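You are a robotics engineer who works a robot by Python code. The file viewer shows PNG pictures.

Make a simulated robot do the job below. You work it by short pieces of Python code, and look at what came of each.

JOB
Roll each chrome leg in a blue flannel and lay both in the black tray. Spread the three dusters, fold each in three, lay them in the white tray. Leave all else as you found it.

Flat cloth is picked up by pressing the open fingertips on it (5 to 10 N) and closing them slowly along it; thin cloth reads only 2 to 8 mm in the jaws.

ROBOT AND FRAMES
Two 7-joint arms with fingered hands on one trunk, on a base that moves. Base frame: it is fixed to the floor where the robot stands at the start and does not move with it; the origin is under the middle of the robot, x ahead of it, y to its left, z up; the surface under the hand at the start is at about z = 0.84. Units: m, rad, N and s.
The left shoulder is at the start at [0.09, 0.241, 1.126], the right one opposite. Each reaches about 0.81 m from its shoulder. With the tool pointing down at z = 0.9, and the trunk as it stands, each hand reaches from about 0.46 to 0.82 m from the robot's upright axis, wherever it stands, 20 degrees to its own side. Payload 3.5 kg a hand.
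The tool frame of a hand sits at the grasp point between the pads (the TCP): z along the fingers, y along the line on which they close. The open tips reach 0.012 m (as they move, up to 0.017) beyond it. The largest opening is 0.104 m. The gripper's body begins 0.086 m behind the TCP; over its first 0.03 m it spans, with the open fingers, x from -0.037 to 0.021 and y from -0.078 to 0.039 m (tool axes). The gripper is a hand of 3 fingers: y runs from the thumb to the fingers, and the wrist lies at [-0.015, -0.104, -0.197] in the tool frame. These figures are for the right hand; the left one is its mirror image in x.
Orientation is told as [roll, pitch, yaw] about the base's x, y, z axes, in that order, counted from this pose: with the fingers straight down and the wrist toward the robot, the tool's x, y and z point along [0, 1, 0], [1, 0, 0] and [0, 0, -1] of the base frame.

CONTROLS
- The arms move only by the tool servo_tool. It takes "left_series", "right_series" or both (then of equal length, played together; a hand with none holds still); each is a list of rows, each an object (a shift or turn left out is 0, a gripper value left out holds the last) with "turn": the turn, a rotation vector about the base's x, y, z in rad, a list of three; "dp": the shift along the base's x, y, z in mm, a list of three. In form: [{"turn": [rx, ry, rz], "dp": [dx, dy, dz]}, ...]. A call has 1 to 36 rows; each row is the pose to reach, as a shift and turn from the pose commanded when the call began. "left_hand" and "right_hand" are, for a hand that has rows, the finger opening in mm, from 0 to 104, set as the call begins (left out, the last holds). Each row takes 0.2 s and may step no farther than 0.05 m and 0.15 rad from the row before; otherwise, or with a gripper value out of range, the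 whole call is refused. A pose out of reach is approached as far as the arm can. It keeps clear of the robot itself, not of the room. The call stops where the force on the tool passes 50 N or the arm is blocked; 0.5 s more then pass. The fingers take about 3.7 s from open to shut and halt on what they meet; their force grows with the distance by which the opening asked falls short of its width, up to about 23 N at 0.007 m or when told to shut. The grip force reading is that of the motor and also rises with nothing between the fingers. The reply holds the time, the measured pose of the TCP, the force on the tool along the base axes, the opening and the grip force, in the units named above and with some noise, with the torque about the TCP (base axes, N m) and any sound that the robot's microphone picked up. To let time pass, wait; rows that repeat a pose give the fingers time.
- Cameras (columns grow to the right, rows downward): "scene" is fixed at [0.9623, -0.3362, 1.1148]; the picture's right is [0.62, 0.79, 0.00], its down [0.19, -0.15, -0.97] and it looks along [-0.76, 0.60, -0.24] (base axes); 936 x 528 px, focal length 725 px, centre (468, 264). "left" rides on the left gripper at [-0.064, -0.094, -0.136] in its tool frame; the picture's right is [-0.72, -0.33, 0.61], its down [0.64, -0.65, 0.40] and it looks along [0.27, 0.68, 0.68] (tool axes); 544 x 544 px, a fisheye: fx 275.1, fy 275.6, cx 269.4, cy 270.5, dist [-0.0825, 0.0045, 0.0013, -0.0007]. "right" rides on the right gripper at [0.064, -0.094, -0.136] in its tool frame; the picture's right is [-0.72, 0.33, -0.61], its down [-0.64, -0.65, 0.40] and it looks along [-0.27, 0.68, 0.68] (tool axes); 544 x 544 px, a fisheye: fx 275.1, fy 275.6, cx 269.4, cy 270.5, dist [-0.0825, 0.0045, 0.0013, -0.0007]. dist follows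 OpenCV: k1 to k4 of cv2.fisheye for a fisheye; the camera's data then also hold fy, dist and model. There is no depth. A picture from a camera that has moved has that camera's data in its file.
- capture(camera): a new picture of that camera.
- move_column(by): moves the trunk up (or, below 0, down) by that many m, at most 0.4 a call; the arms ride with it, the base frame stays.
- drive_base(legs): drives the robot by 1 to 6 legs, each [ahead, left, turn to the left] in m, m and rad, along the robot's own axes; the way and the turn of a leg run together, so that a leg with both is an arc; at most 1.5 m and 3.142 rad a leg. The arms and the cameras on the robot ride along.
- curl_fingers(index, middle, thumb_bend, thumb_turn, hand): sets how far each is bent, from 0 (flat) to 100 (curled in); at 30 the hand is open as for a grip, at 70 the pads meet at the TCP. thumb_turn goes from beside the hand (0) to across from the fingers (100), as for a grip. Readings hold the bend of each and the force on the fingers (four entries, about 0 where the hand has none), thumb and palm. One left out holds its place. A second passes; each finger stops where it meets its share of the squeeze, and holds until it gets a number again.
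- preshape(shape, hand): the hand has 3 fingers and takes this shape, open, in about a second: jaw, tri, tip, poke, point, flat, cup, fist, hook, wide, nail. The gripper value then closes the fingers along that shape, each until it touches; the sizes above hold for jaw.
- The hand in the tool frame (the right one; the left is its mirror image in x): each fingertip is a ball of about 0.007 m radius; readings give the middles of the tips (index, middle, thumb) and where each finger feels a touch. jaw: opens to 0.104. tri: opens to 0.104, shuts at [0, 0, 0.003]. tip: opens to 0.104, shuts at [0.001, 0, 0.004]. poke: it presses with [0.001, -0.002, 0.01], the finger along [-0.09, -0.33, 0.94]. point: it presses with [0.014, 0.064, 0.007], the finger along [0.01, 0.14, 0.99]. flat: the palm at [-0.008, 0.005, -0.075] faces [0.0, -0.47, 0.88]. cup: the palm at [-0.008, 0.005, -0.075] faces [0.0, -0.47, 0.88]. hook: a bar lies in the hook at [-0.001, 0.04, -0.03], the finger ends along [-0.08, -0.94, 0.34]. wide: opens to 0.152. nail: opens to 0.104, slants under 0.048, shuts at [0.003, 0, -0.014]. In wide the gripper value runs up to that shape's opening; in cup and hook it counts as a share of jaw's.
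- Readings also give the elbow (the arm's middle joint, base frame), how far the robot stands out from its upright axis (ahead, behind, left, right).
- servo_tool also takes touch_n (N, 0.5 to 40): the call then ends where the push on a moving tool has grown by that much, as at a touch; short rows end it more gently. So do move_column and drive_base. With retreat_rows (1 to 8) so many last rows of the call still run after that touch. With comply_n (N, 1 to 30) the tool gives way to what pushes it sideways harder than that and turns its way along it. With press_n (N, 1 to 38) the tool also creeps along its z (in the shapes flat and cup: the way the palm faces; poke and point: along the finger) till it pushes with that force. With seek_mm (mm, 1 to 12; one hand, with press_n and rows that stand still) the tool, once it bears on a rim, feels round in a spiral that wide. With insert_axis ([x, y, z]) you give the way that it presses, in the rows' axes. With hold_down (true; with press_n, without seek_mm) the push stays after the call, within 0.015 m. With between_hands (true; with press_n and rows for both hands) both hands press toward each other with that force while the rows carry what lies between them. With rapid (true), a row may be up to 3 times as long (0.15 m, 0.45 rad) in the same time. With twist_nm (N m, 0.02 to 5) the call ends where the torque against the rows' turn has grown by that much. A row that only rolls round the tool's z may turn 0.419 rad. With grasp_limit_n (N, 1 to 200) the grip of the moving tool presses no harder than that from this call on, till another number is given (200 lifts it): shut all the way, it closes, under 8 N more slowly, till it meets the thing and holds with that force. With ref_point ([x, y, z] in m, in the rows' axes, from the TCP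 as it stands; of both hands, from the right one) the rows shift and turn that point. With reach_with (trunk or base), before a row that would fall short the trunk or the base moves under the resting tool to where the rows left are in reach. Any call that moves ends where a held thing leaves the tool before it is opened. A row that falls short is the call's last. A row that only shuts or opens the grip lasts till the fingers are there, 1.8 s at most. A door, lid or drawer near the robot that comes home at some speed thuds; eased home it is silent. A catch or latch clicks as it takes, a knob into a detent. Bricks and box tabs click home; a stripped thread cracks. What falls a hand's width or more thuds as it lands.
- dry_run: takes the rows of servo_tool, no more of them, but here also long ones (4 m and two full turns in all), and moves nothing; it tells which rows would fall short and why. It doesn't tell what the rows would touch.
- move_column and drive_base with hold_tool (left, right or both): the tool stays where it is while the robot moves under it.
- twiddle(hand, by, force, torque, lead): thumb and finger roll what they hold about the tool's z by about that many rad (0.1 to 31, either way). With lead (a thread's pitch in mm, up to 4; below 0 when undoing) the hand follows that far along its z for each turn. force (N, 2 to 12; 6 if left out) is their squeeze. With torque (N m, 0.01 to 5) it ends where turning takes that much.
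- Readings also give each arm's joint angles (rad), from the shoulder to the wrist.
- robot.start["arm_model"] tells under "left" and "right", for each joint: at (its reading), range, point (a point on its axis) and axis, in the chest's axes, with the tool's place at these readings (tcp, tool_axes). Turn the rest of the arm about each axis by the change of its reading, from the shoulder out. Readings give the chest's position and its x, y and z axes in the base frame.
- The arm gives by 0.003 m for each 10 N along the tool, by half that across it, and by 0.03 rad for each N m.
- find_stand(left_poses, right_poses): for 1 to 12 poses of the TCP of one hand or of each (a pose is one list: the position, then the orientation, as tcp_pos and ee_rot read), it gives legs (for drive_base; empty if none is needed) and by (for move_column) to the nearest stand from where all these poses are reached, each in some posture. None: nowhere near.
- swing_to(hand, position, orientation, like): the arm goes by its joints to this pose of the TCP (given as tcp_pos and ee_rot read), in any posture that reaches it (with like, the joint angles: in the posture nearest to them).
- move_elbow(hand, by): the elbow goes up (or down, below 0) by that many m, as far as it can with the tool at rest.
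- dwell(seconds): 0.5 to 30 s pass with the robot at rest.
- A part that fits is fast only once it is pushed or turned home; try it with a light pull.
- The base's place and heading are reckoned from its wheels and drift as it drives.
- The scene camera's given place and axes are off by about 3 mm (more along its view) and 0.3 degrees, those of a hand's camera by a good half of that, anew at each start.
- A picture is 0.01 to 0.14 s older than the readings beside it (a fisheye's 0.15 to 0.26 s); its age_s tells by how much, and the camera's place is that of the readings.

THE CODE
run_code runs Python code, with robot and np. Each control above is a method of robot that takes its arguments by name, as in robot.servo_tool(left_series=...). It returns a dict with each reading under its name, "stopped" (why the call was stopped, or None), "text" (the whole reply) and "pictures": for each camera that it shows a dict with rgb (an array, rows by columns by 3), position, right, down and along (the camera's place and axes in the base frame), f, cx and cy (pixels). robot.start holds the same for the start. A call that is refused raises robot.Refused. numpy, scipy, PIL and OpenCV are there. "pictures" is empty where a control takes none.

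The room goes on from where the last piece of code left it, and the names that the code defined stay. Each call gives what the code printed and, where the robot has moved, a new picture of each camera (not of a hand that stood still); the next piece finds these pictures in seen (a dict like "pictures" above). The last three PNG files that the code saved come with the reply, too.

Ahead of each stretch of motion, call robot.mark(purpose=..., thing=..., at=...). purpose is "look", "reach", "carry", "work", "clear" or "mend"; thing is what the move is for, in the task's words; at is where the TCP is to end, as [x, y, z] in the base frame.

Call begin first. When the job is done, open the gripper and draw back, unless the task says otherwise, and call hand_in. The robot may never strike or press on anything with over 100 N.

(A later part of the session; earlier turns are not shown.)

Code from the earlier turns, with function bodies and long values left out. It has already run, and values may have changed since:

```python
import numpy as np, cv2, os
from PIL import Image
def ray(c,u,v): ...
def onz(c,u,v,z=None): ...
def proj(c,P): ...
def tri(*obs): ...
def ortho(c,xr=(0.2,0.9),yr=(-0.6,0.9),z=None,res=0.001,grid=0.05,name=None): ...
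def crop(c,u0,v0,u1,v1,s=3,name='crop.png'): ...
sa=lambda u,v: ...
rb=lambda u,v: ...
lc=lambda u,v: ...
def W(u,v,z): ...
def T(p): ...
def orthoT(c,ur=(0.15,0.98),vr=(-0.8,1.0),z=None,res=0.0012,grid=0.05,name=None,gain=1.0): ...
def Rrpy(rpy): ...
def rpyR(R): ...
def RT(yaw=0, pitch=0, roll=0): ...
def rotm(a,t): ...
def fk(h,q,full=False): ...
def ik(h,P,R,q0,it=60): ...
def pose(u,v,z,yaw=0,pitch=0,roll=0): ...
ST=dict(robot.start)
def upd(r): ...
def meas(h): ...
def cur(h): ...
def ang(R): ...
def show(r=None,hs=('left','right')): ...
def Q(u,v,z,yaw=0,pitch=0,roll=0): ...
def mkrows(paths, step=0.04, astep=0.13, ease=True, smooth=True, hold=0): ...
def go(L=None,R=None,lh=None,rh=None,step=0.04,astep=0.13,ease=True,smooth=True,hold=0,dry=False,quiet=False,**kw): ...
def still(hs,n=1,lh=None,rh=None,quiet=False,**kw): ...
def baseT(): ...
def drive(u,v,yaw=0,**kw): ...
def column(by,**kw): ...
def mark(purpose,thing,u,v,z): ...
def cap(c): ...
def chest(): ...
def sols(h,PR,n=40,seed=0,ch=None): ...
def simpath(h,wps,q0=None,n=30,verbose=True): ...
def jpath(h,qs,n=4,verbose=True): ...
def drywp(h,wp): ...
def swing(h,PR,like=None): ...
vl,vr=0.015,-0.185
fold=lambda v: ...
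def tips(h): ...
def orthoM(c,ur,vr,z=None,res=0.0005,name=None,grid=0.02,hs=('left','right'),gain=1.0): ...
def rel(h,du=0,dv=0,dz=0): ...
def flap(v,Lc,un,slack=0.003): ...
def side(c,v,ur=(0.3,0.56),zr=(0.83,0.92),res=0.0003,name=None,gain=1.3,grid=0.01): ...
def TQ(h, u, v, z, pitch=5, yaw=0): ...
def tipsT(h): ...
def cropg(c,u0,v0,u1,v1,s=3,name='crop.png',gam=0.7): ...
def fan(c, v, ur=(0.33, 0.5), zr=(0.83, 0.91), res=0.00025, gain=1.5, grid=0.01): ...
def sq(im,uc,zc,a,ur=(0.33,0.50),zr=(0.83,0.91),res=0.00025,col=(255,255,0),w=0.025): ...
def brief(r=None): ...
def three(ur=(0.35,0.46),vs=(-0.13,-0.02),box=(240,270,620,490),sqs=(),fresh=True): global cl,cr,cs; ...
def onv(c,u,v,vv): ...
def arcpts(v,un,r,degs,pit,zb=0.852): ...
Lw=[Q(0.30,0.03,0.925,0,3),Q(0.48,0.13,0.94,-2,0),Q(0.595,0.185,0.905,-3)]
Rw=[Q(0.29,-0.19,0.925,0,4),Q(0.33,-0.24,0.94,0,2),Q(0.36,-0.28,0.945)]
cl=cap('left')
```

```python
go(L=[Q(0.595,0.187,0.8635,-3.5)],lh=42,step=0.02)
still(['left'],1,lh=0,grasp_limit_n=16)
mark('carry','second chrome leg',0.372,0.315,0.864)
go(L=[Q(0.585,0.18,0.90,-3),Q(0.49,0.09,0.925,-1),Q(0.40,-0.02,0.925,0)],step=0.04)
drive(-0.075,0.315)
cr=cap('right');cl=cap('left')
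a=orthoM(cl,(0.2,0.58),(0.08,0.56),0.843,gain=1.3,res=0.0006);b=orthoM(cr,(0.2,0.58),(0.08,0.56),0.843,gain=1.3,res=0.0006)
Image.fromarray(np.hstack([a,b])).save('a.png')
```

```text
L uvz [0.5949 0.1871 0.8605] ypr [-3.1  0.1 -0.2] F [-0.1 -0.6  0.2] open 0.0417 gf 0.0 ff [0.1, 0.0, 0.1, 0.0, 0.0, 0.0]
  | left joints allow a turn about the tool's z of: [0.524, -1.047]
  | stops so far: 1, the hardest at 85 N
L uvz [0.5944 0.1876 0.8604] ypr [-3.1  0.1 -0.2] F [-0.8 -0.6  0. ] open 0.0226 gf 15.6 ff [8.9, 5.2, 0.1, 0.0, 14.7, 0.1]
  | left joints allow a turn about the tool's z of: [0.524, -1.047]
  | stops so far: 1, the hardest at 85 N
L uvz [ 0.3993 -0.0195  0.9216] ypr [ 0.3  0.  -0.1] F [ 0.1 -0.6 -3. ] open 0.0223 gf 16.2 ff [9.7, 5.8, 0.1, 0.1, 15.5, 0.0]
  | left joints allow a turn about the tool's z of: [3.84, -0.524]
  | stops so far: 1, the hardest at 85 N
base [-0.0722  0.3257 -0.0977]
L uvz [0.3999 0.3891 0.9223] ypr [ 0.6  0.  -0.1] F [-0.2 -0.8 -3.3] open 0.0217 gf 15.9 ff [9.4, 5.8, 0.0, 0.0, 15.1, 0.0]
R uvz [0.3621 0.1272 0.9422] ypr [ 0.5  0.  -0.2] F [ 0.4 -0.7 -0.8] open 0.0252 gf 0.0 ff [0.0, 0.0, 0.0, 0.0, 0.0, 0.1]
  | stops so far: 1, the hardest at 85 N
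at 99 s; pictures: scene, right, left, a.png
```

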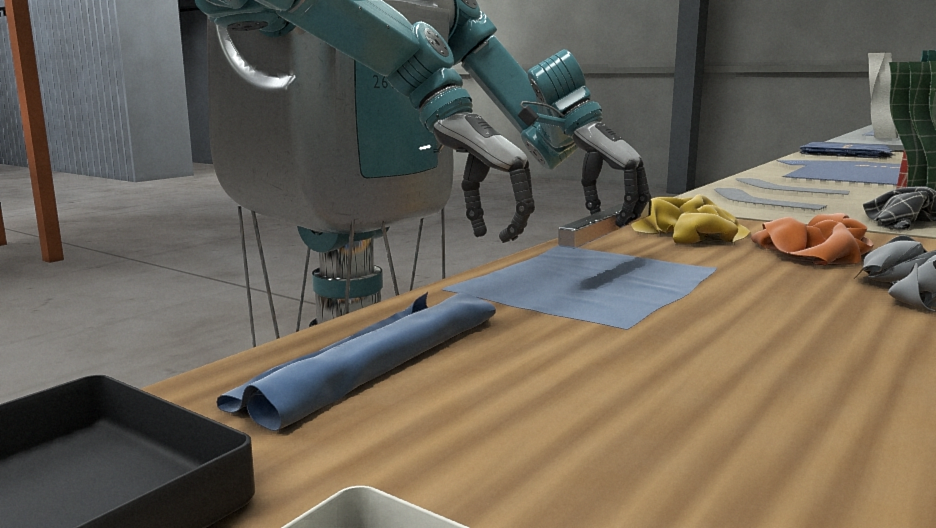

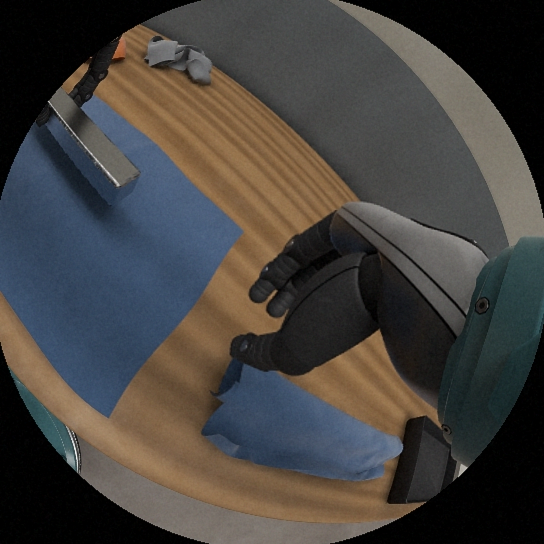

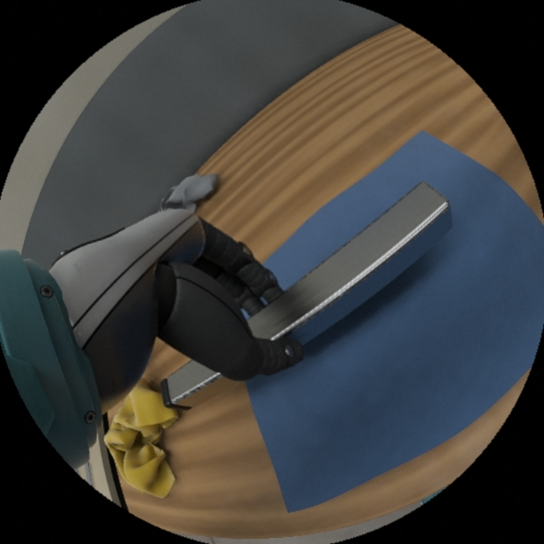

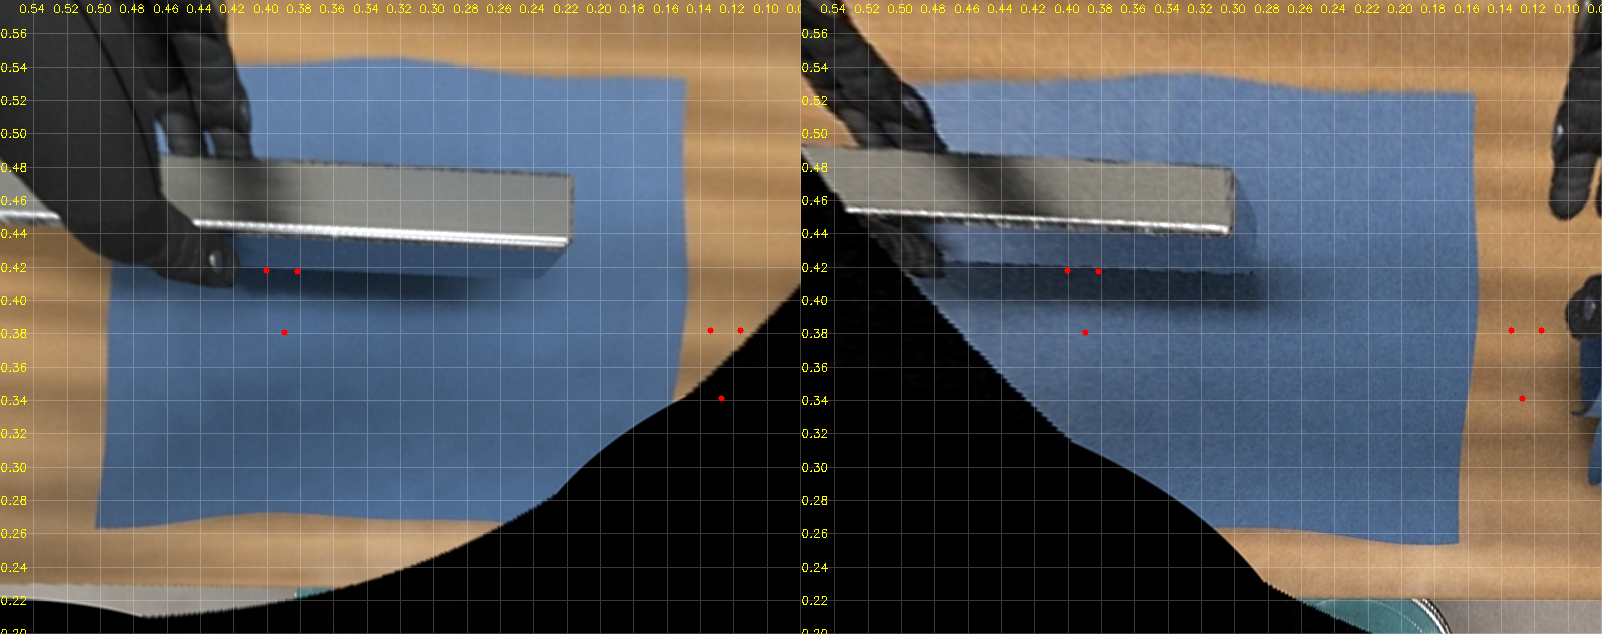

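```python
cs=seen['scene'];cl=seen['left'];cr=seen['right']
X,e=tri((cl,449,203),(cr,119,186));print(T(X),e)
X,e=tri((cl,423,182),(cr,140,174));print(T(X),e)
for z in (0.928,):
    a=orthoM(cl,(0.34,0.46),(0.22,0.56),z,gain=1.3,res=0.0003);b=orthoM(cr,(0.34,0.46),(0.22,0.56),z,gain=1.3,res=0.0003)
Image.fromarray(np.vstack([a,b])).save('a.png')
```

```text
[0.3801 0.2621 0.9293] [0.0021, 0.0021]
[0.404  0.2612 0.9279] [0.0028, 0.0028]
at 99 s; pictures: a.png
```

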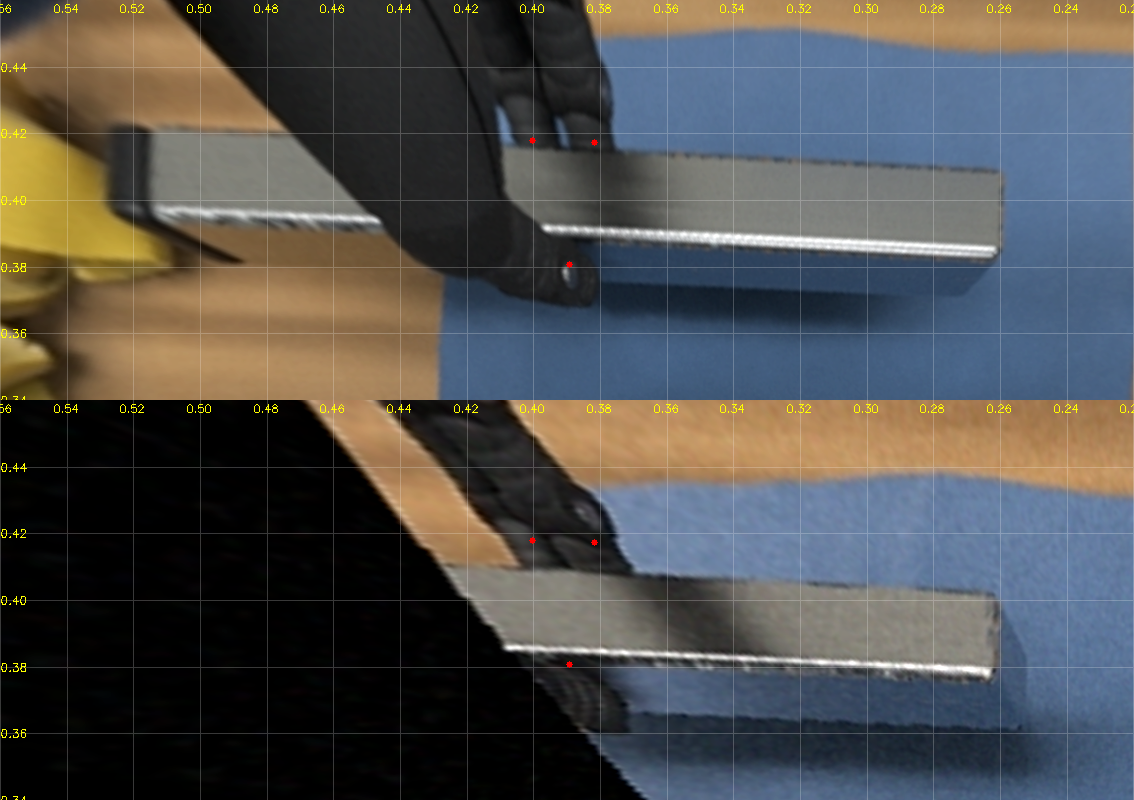

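```python
vl,vr=0.424,0.224
go(L=[Q(0.389,0.335,0.895,1.5),Q(0.386,0.321,0.872,1.8),Q(0.386,0.321,0.8635,1.8)],R=[Q(0.34,0.125,0.93)],step=0.018,hold=1)
mark('clear','second chrome leg',0.36,0.35,0.90)
still(['left'],1,lh=35,grasp_limit_n=200,quiet=True)
mark('reach','second blue flannel near edge',0.29,0.324,0.855)
go(L=[Q(0.386,0.325,0.893,1),Q(0.335,0.40,0.90,0),Q(0.293,vl,0.867,-1.5)],R=[Q(0.335,0.128,0.925),Q(0.305,0.195,0.90,0),Q(0.286,vr,0.867,-1.5)],step=0.025,hold=1)
print(ST['left_joint angles'],ST['right_joint angles'])
cr=cap('right');cl=cap('left')
a=orthoM(cl,(0.2,0.44),(0.12,0.54),0.843,gain=1.3);b=orthoM(cr,(0.2,0.44),(0.12,0.54),0.843,gain=1.3)
a2=orthoM(cl,(0.33,0.44),(0.12,0.54),0.868,gain=1.3);b2=orthoM(cr,(0.33,0.44),(0.12,0.54),0.868,gain=1.3)
Image.fromarray(np.vstack([np.hstack([a,b]),np.hstack([a2,b2])])).save('a.png')
```

```text
L uvz [0.3857 0.3211 0.8632] ypr [1.6 0.  0. ] F [-0.5 -0.4 -2.3] open 0.0219 gf 16.1 ff [10.4, 4.7, 0.0, 0.0, 15.0, 0.0]
R uvz [0.34   0.1253 0.9299] ypr [ 0.   0.  -0.2] F [ 0.2  0.3 -0.1] open 0.0252 gf 0.1 ff [0.0, 0.1, 0.0, 0.0, 0.0, 0.0]
  | left joints allow a turn about the tool's z of: [2.793, -0.873]
  | right joints allow a turn about the tool's z of: [5.236, -0.873]
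  | stops so far: 1, the hardest at 85 N
L uvz [0.2922 0.4242 0.8668] ypr [-1.6 -0.1 -0. ] F [ 0.  -0.6  0.7] open 0.0351 gf 0.0 ff [0.1, 0.0, 0.0, 0.1, 0.1, 0.1]
R uvz [0.2859 0.2244 0.8669] ypr [-1.3  0.  -0.2] F [ 0.1 -0.9 -0.6] open 0.0252 gf 0.0 ff [0.1, 0.0, 0.0, 0.0, 0.0, 0.1]
  | left joints allow a turn about the tool's z of: [4.538, -0.698]
  | right joints allow a turn about the tool's z of: [5.585, -1.396]
  | stops so far: 1, the hardest at 85 N
[0.473, 0.518, -1.049, 2.272, 0.009, -1.676, 1.103] [1.506, 0.487, -2.133, 2.286, -2.721, 1.511, -1.049]
at 105 s; pictures: scene, right, left, a.png
```

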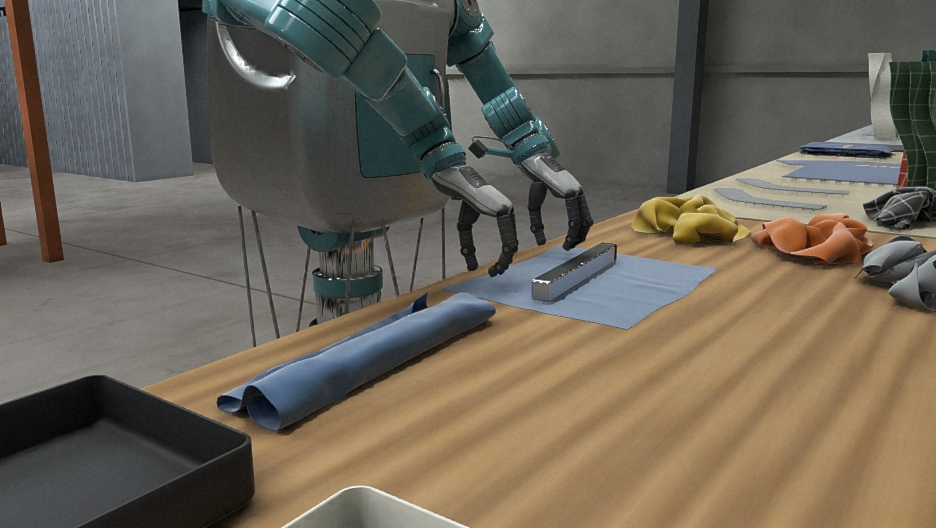

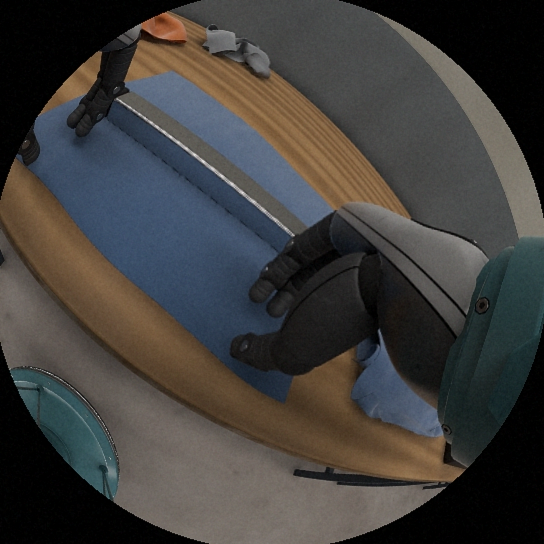

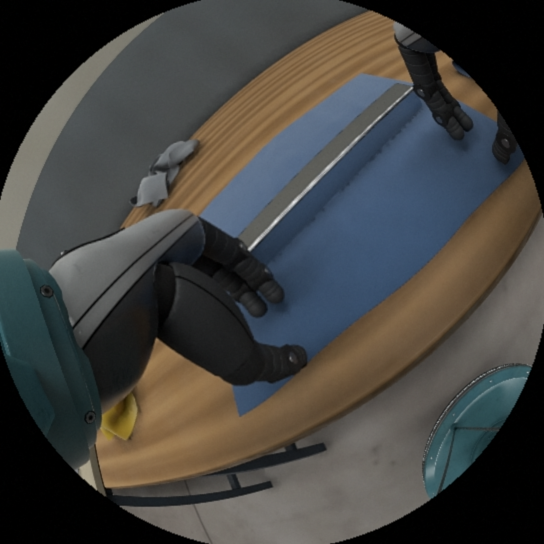

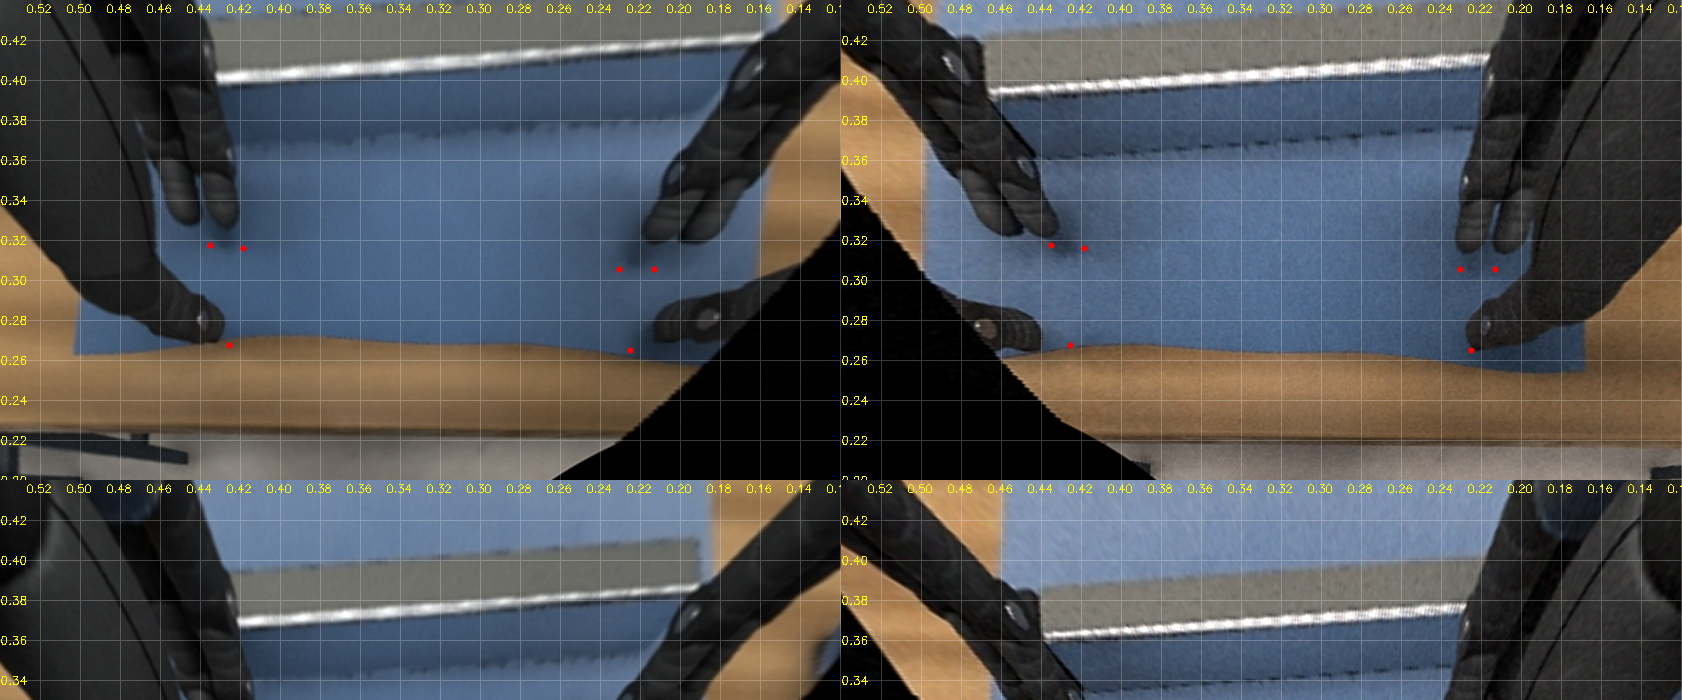

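```python
def pinch(L=None,R=None,shift=(0,0),press=6,n=6):
    # L,R: poses with the tips just on the cloth; shift along the closing line (m, toward the fingers)
    go(L=L and [L],R=R and [R],step=0.005,ease=False,hold=2,press_n=press,quiet=True)
    def sh(h,s):
        p,Rm=cur(h);d=Rm[:,1].copy();d[2]=0;return [(p+d/np.linalg.norm(d)*s,Rm)]
    m=max(abs(shift[0]),abs(shift[1]),0.001)
    return go(L=sh('left',shift[0]) if L else None,R=sh('right',shift[1]) if R else None,lh=0 if L else None,rh=0 if R else None,step=m/5,ease=False,hold=n-3,press_n=press)
go(L=[Q(0.294,vl,0.861,-1.5)],R=[Q(0.286,vr,0.861,-1.5)],lh=27,rh=27,step=0.004,ease=False,quiet=True)
mark('work','second blue flannel',0.43,0.324,0.865)
pinch(Q(0.294,vl,0.8565,-1.5),Q(0.286,vr,0.8555,-1.5),(0.014,0.014))
Lw=flap(vl,0.058,0.365)[:2];Rw=flap(vr,0.078,0.379)[:2]
go(L=Lw,R=Rw,step=0.016)
cs=cap('scene');cropg(cs,430,200,730,350,4,'b.png');
```

```text
L uvz [0.3082 0.4238 0.8536] ypr [-1.6 -0.2 -0.1] F [-0.9  0.2  3.4] open 0.0 gf 23.7 ff [0.0, 0.1, 0.1, 0.1, 0.1, 0.1]
R uvz [0.3002 0.2253 0.8531] ypr [-1.2 -0.1 -0.1] F [-0.2  0.6  5.4] open 0.0 gf 22.9 ff [0.0, 0.0, 0.0, 0.0, 0.1, 0.0]
  | left joints allow a turn about the tool's z of: [4.538, -0.873]
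  | right joints allow a turn about the tool's z of: [5.061, -1.396]
  | stops so far: 1, the hardest at 85 N
L uvz [0.3337 0.4241 0.8966] ypr [ 0.2 10.2  0.2] F [-0.8 -1.2 -0.3] open 0.0 gf 23.1 ff [0.0, 0.1, 0.1, 0.0, 0.0, 0.0]
R uvz [0.3354 0.2232 0.9109] ypr [-0.3 10.3  0.1] F [ 0.4  0.2 -0.5] open 0.0 gf 23.1 ff [0.0, 0.1, 0.0, 0.0, 0.0, 0.1]
  | left joints allow a turn about the tool's z of: [4.014, -0.349]
  | right joints allow a turn about the tool's z of: [5.061, -0.873]
  | stops so far: 1, the hardest at 85 N
at 112 s; pictures: scene, right, left, b.png
```

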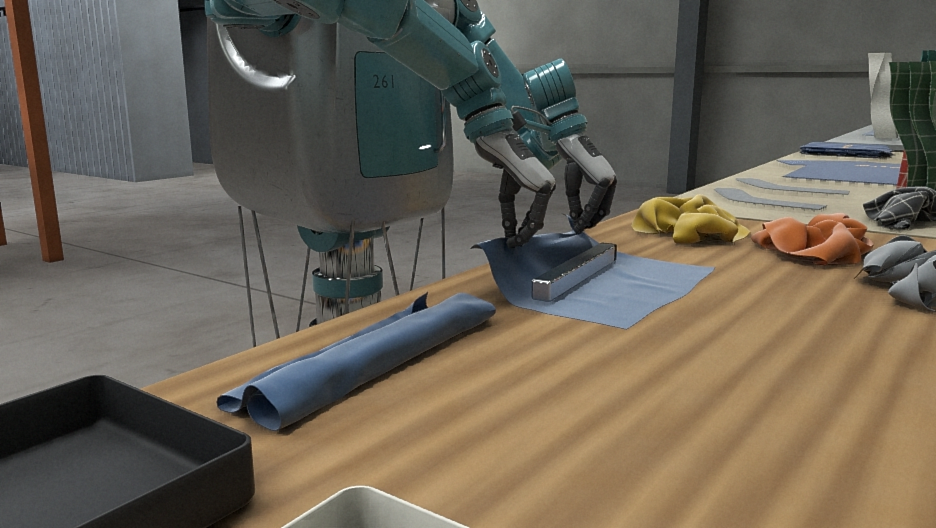

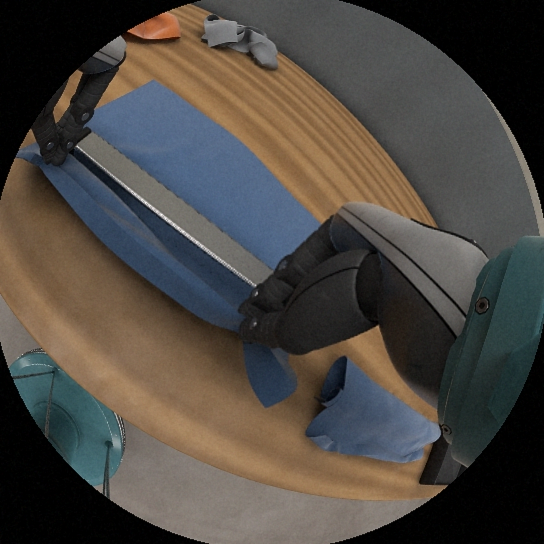

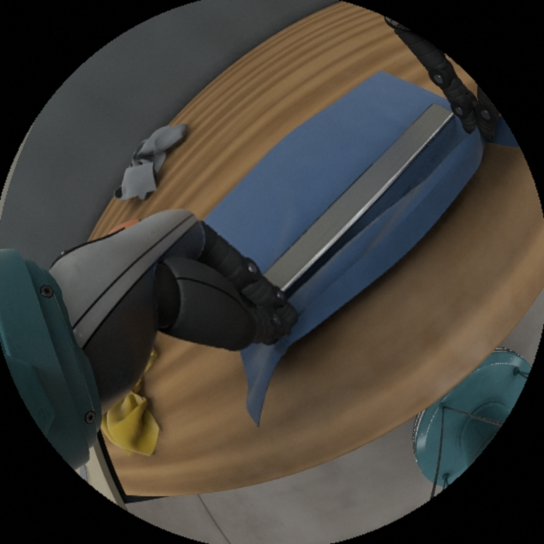

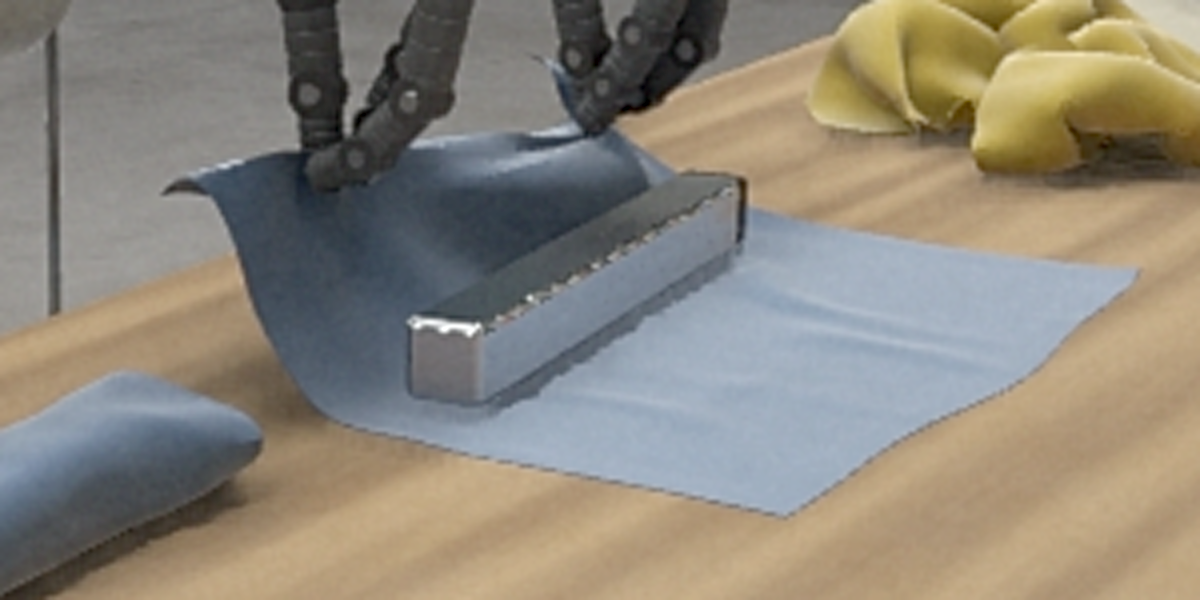

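```python
go(L=[Q(0.365,vl,0.906,0,16),Q(0.395,vl,0.895,0,22),Q(0.42,vl,0.882,0,26),Q(0.433,vl,0.875,0,26),Q(0.430,vl,0.863,0,24)],
   R=[Q(0.373,vr,0.924,0,16),Q(0.408,vr,0.913,0,22),Q(0.43,vr,0.891,0,26),Q(0.436,vr,0.876,0,26),Q(0.431,vr,0.863,0,24)],step=0.011,hold=1)
three(ur=(0.34,0.48),vs=(0.27,0.38),box=(430,200,730,350))
```

```text
L uvz [0.4295 0.4241 0.8625] ypr [-0.1 24.2  0.1] F [-0.5  0.1  0.8] open 0.0 gf 23.0 ff [0.0, 0.0, 0.0, 0.0, 0.0, 0.0]
R uvz [0.4306 0.2236 0.861 ] ypr [-0.1 24.1  0.3] F [ 0.  -0.3  2.5] open 0.0 gf 22.8 ff [0.0, 0.0, 0.0, 0.0, 0.0, 0.0]
  | left joints allow a turn about the tool's z of: [1.571, -1.222]
  | right joints allow a turn about the tool's z of: [1.222, -0.524]
  | stops so far: 1, the hardest at 85 N
at 115 s; pictures: scene, right, left, a.png, b.png
```

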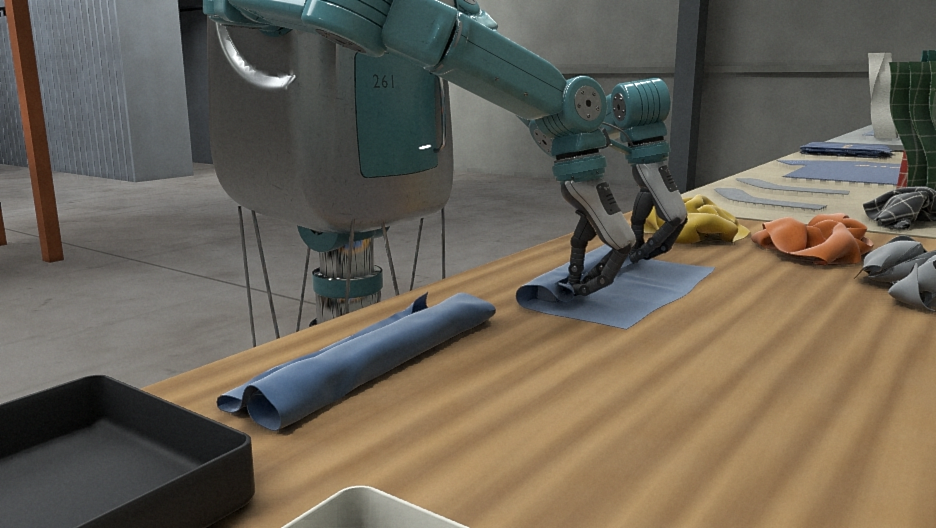

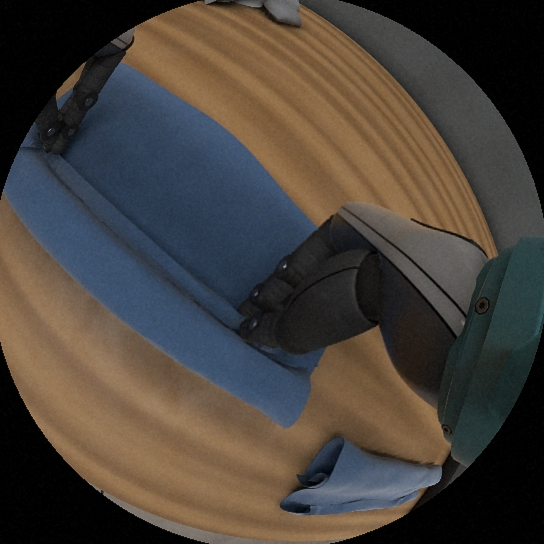

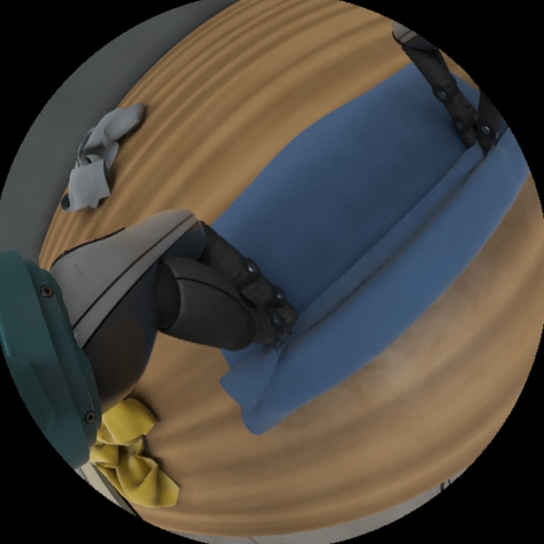

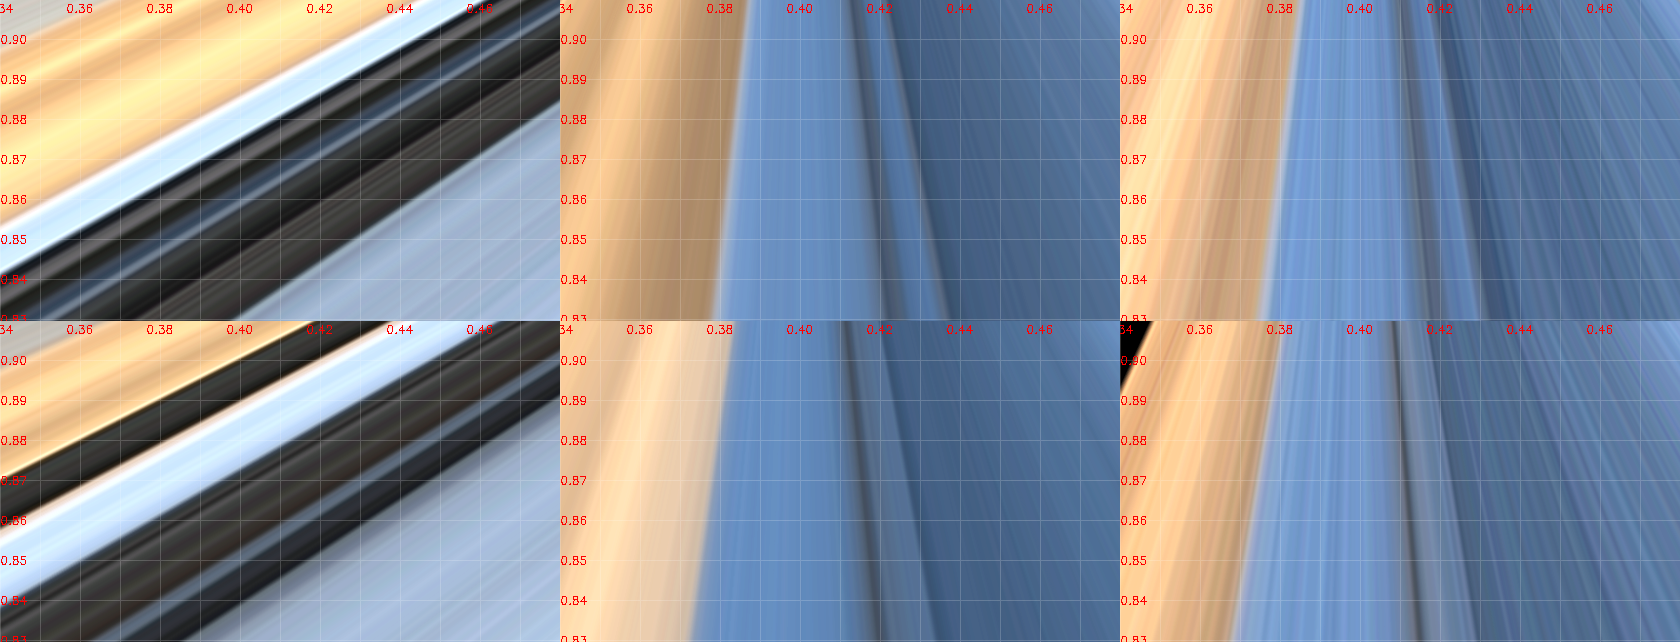

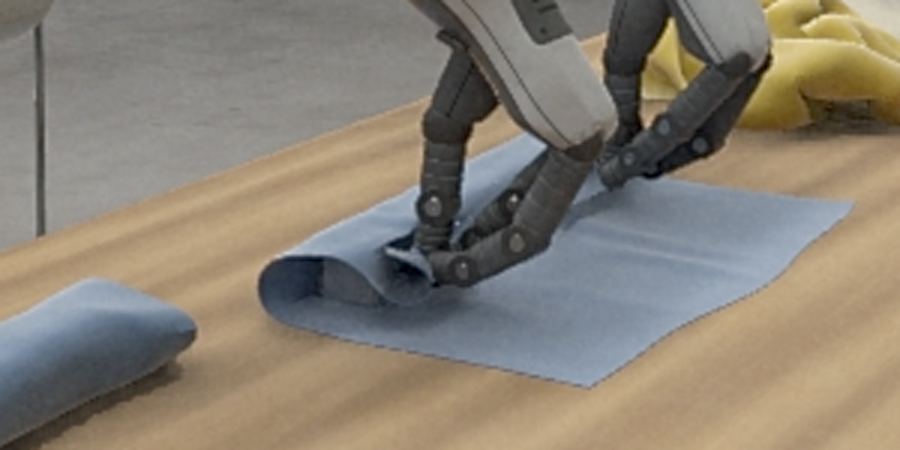

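```python
mark('reach','second blue flannel far edge',0.508,0.324,0.855)
go(L=[Q(0.446,vl,0.865,0,22)],R=[Q(0.447,vr,0.865,0,22)],lh=26,rh=26,step=0.004,ease=False,quiet=True)
go(L=[Q(0.462,vl,0.888,0,14),Q(0.495,vl,0.885,0,5),Q(0.508,vl,0.866,0,0)],R=[Q(0.462,vr,0.888,0,14),Q(0.492,vr,0.885,0,5),Q(0.503,vr,0.866,0,0)],step=0.016,hold=1)
cs=cap('scene');cropg(cs,430,200,730,350,4,'b.png');cr=cap('right');cl=cap('left')
a=orthoM(cl,(0.36,0.58),(0.12,0.54),0.843,gain=1.5);b=orthoM(cr,(0.36,0.58),(0.12,0.54),0.843,gain=1.5)
Image.fromarray(np.vstack([a,b])).save('a.png')
```

```text
L uvz [0.508  0.4242 0.8649] ypr [-0.1  0.2 -0. ] F [-0.  -0.7  0.3] open 0.0278 gf 0.1 ff [0.0, 0.0, 0.1, 0.0, 0.0, 0.0]
R uvz [0.5025 0.2228 0.8639] ypr [-0.3  0.4 -0. ] F [-0.2 -1.2 -0.3] open 0.0262 gf 0.2 ff [0.0, 0.0, 0.0, 0.0, 0.0, 0.1]
  | left joints allow a turn about the tool's z of: [1.571, -1.396]
  | right joints allow a turn about the tool's z of: [1.396, -0.524]
  | stops so far: 1, the hardest at 85 N
at 119 s; pictures: scene, right, left, b.png, a.png
```

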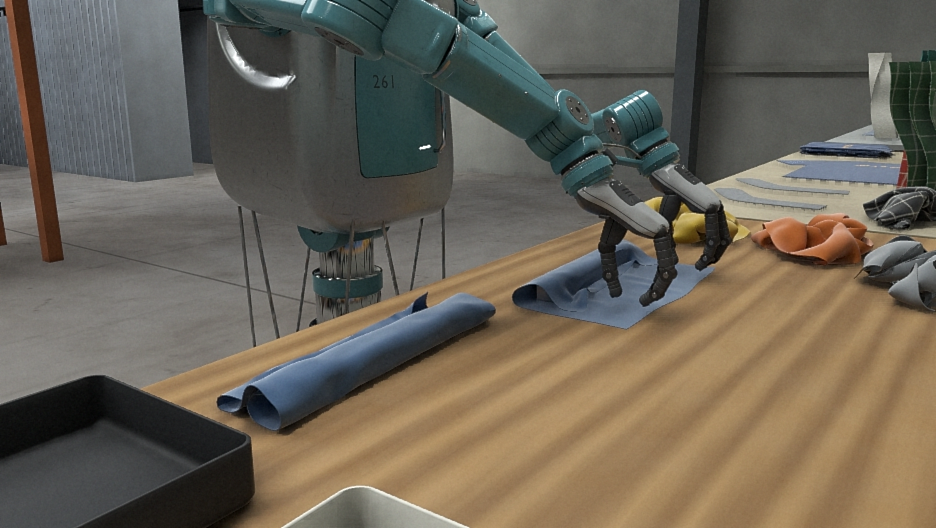

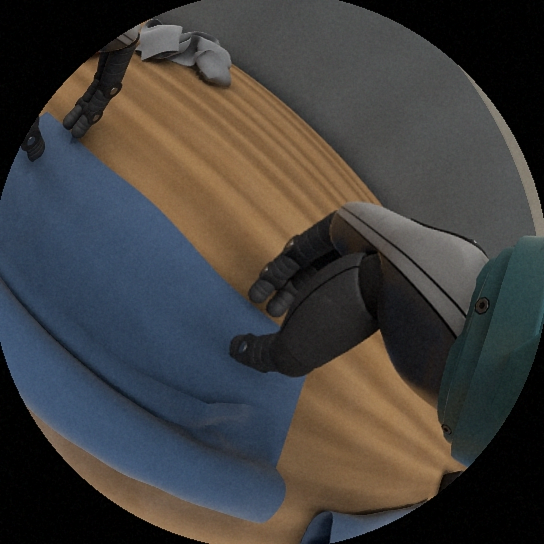

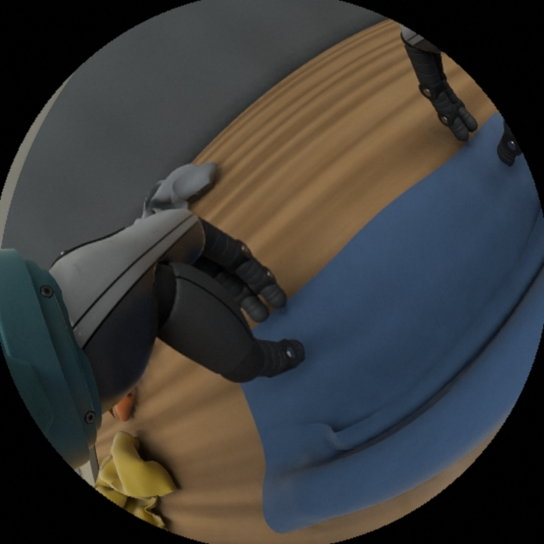

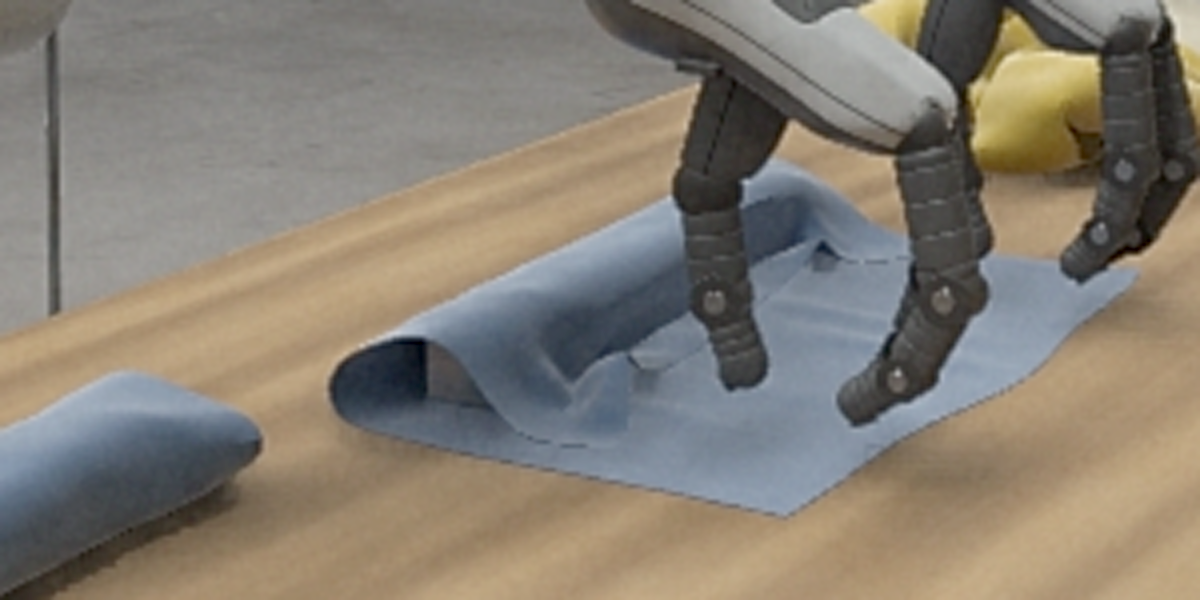

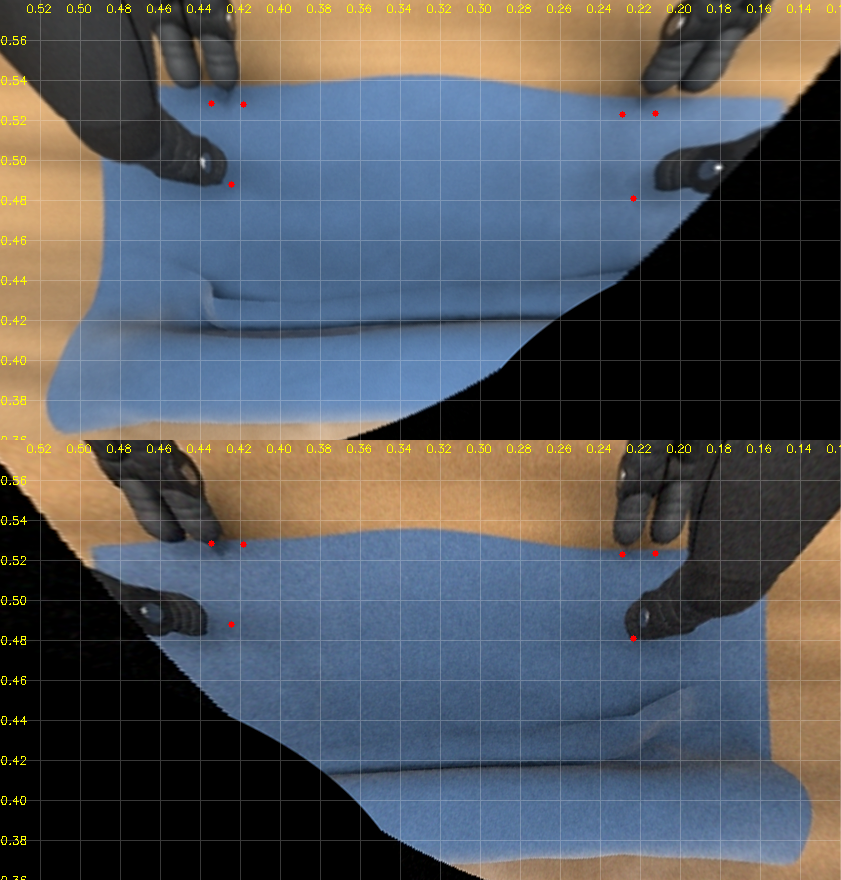

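```python
mark('work','second blue flannel',0.34,0.324,0.857)
pinch(Q(0.508,vl,0.8565),Q(0.503,vr,0.8555),(-0.007,-0.007))
go(L=arcpts(vl,0.409,0.091,[20,45,62],[0,-3,-6]),R=arcpts(vr,0.412,0.083,[20,45,62],[0,-3,-6]),step=0.018)
if ST['left_grasp_force']>15 and ST['right_grasp_force']>15:
    go(L=[Q(0.415,vl,0.94,0,-9),Q(0.372,vl,0.922,0,-12),Q(0.345,vl,0.892,0,-10),Q(0.334,vl,0.87,0,-5),Q(0.333,vl,0.858,0,0)],
       R=[Q(0.417,vr,0.933,0,-9),Q(0.379,vr,0.917,0,-12),Q(0.353,vr,0.890,0,-10),Q(0.339,vr,0.87,0,-5),Q(0.337,vr,0.857,0,0)],step=0.012,hold=1)
three(ur=(0.31,0.45),vs=(0.27,0.38),box=(430,200,730,350))
```

```text
L uvz [0.5    0.4236 0.8544] ypr [-0.2  0.1 -0.1] F [-0.6 -1.7  3. ] open 0.0 gf 22.9 ff [0.1, 0.1, 0.0, 0.0, 0.0, 0.1]
R uvz [0.4951 0.2243 0.8531] ypr [-0.2  0.2  0.2] F [1.1 2.  8.8] open 0.0 gf 22.6 ff [0.1, 0.0, 0.0, 0.0, 0.1, 0.1]
  | left joints allow a turn about the tool's z of: [1.571, -1.396]
  | right joints allow a turn about the tool's z of: [1.396, -0.698]
  | stops so far: 1, the hardest at 85 N
L uvz [0.4517 0.4246 0.9301] ypr [ 0.4 -5.9  0.2] F [-0.2 -0.9 -0.2] open 0.0 gf 3.0 ff [0.0, 0.0, 0.0, 0.1, 0.0, 0.1]
R uvz [0.4512 0.2229 0.9223] ypr [-0.1 -5.9 -0. ] F [ 0.4  0.2 -0.9] open 0.0 gf 23.0 ff [0.0, 0.0, 0.0, 0.1, 0.1, 0.0]
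  | left joints allow a turn about the tool's z of: [2.967, -1.222]
  | right joints allow a turn about the tool's z of: [2.793, -0.873]
  | stops so far: 1, the hardest at 85 N
at 126 s; pictures: scene, right, left, a.png, b.png
```

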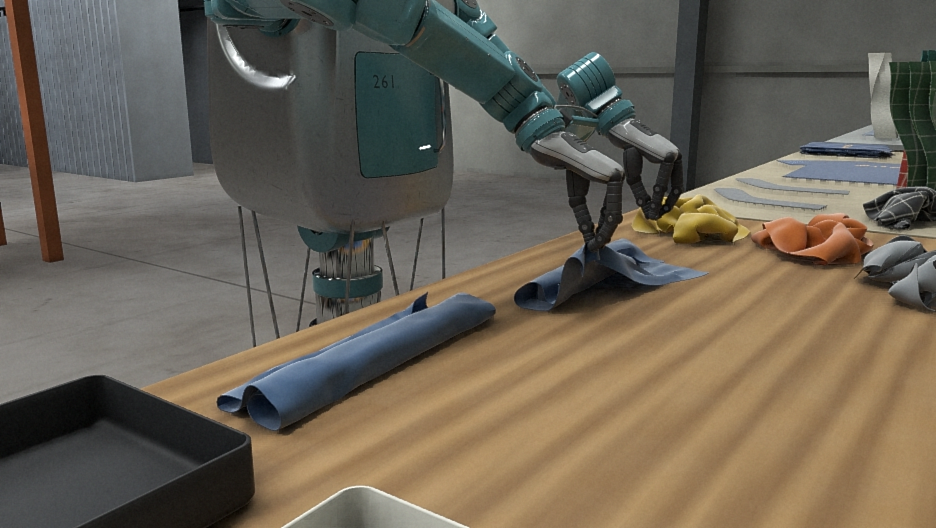

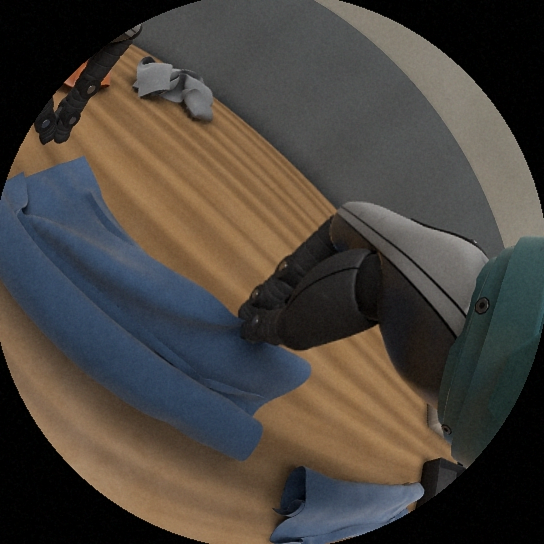

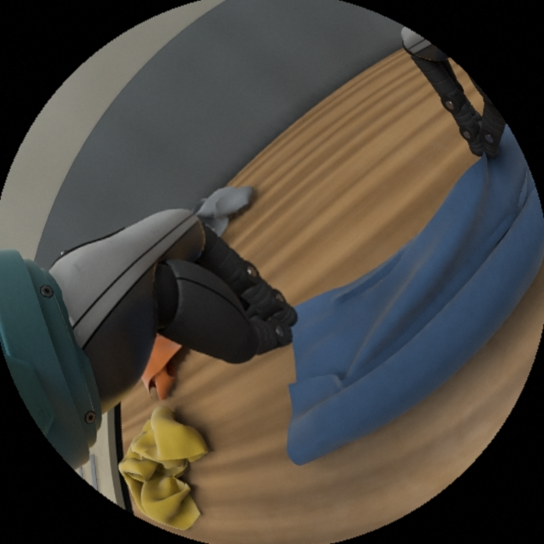

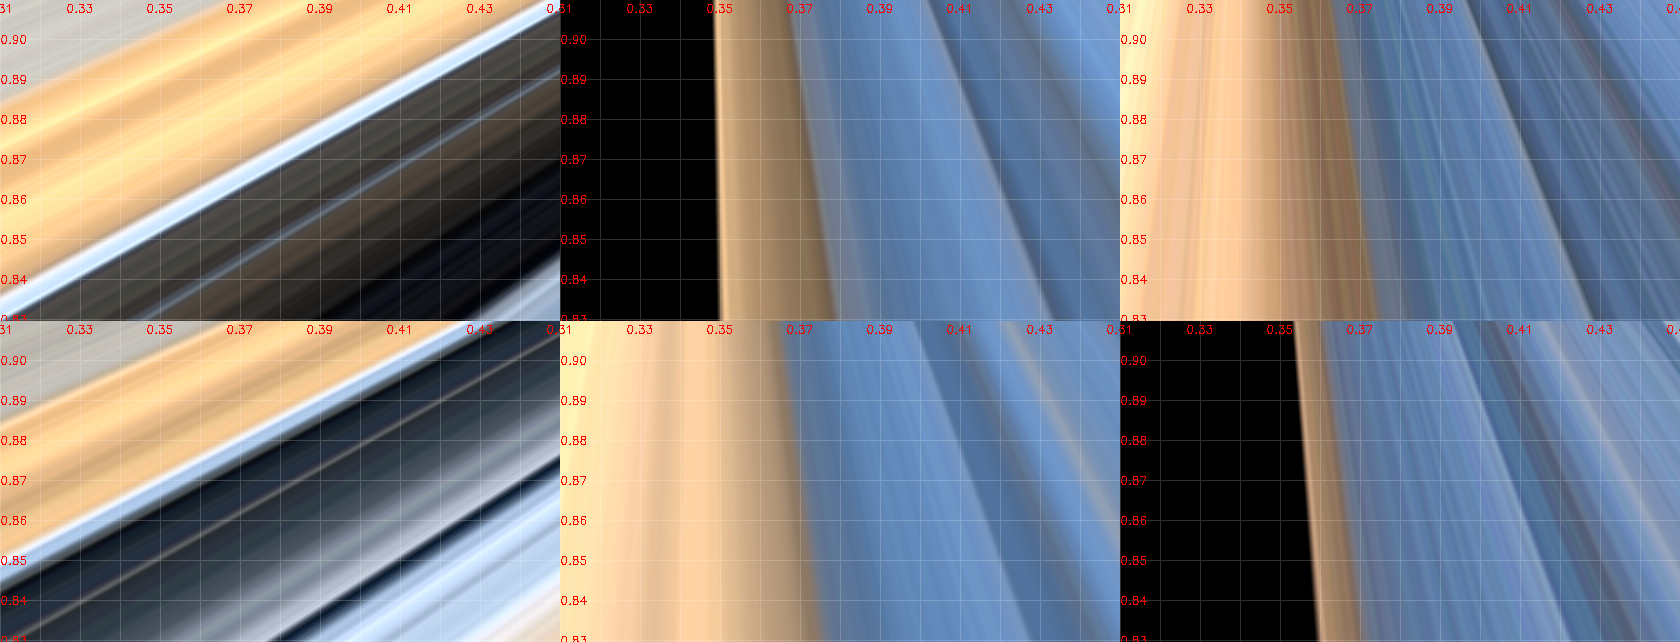

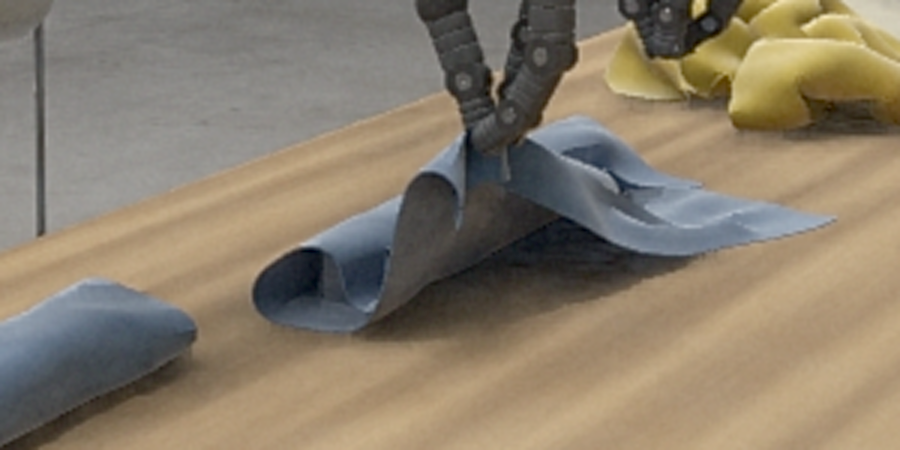

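```python
a=orthoM(cl,(0.38,0.56),(0.30,0.54),0.845,gain=1.7,res=0.0003);b=orthoM(cr,(0.38,0.56),(0.30,0.54),0.845,gain=1.7,res=0.0003);c=orthoM(cs,(0.38,0.56),(0.30,0.54),0.843,gain=1.5,res=0.0003)
Image.fromarray(np.vstack([np.hstack([a,b]),np.hstack([c,c*0])])).save('a.png')
```

```text
at 126 s; pictures: a.png
```

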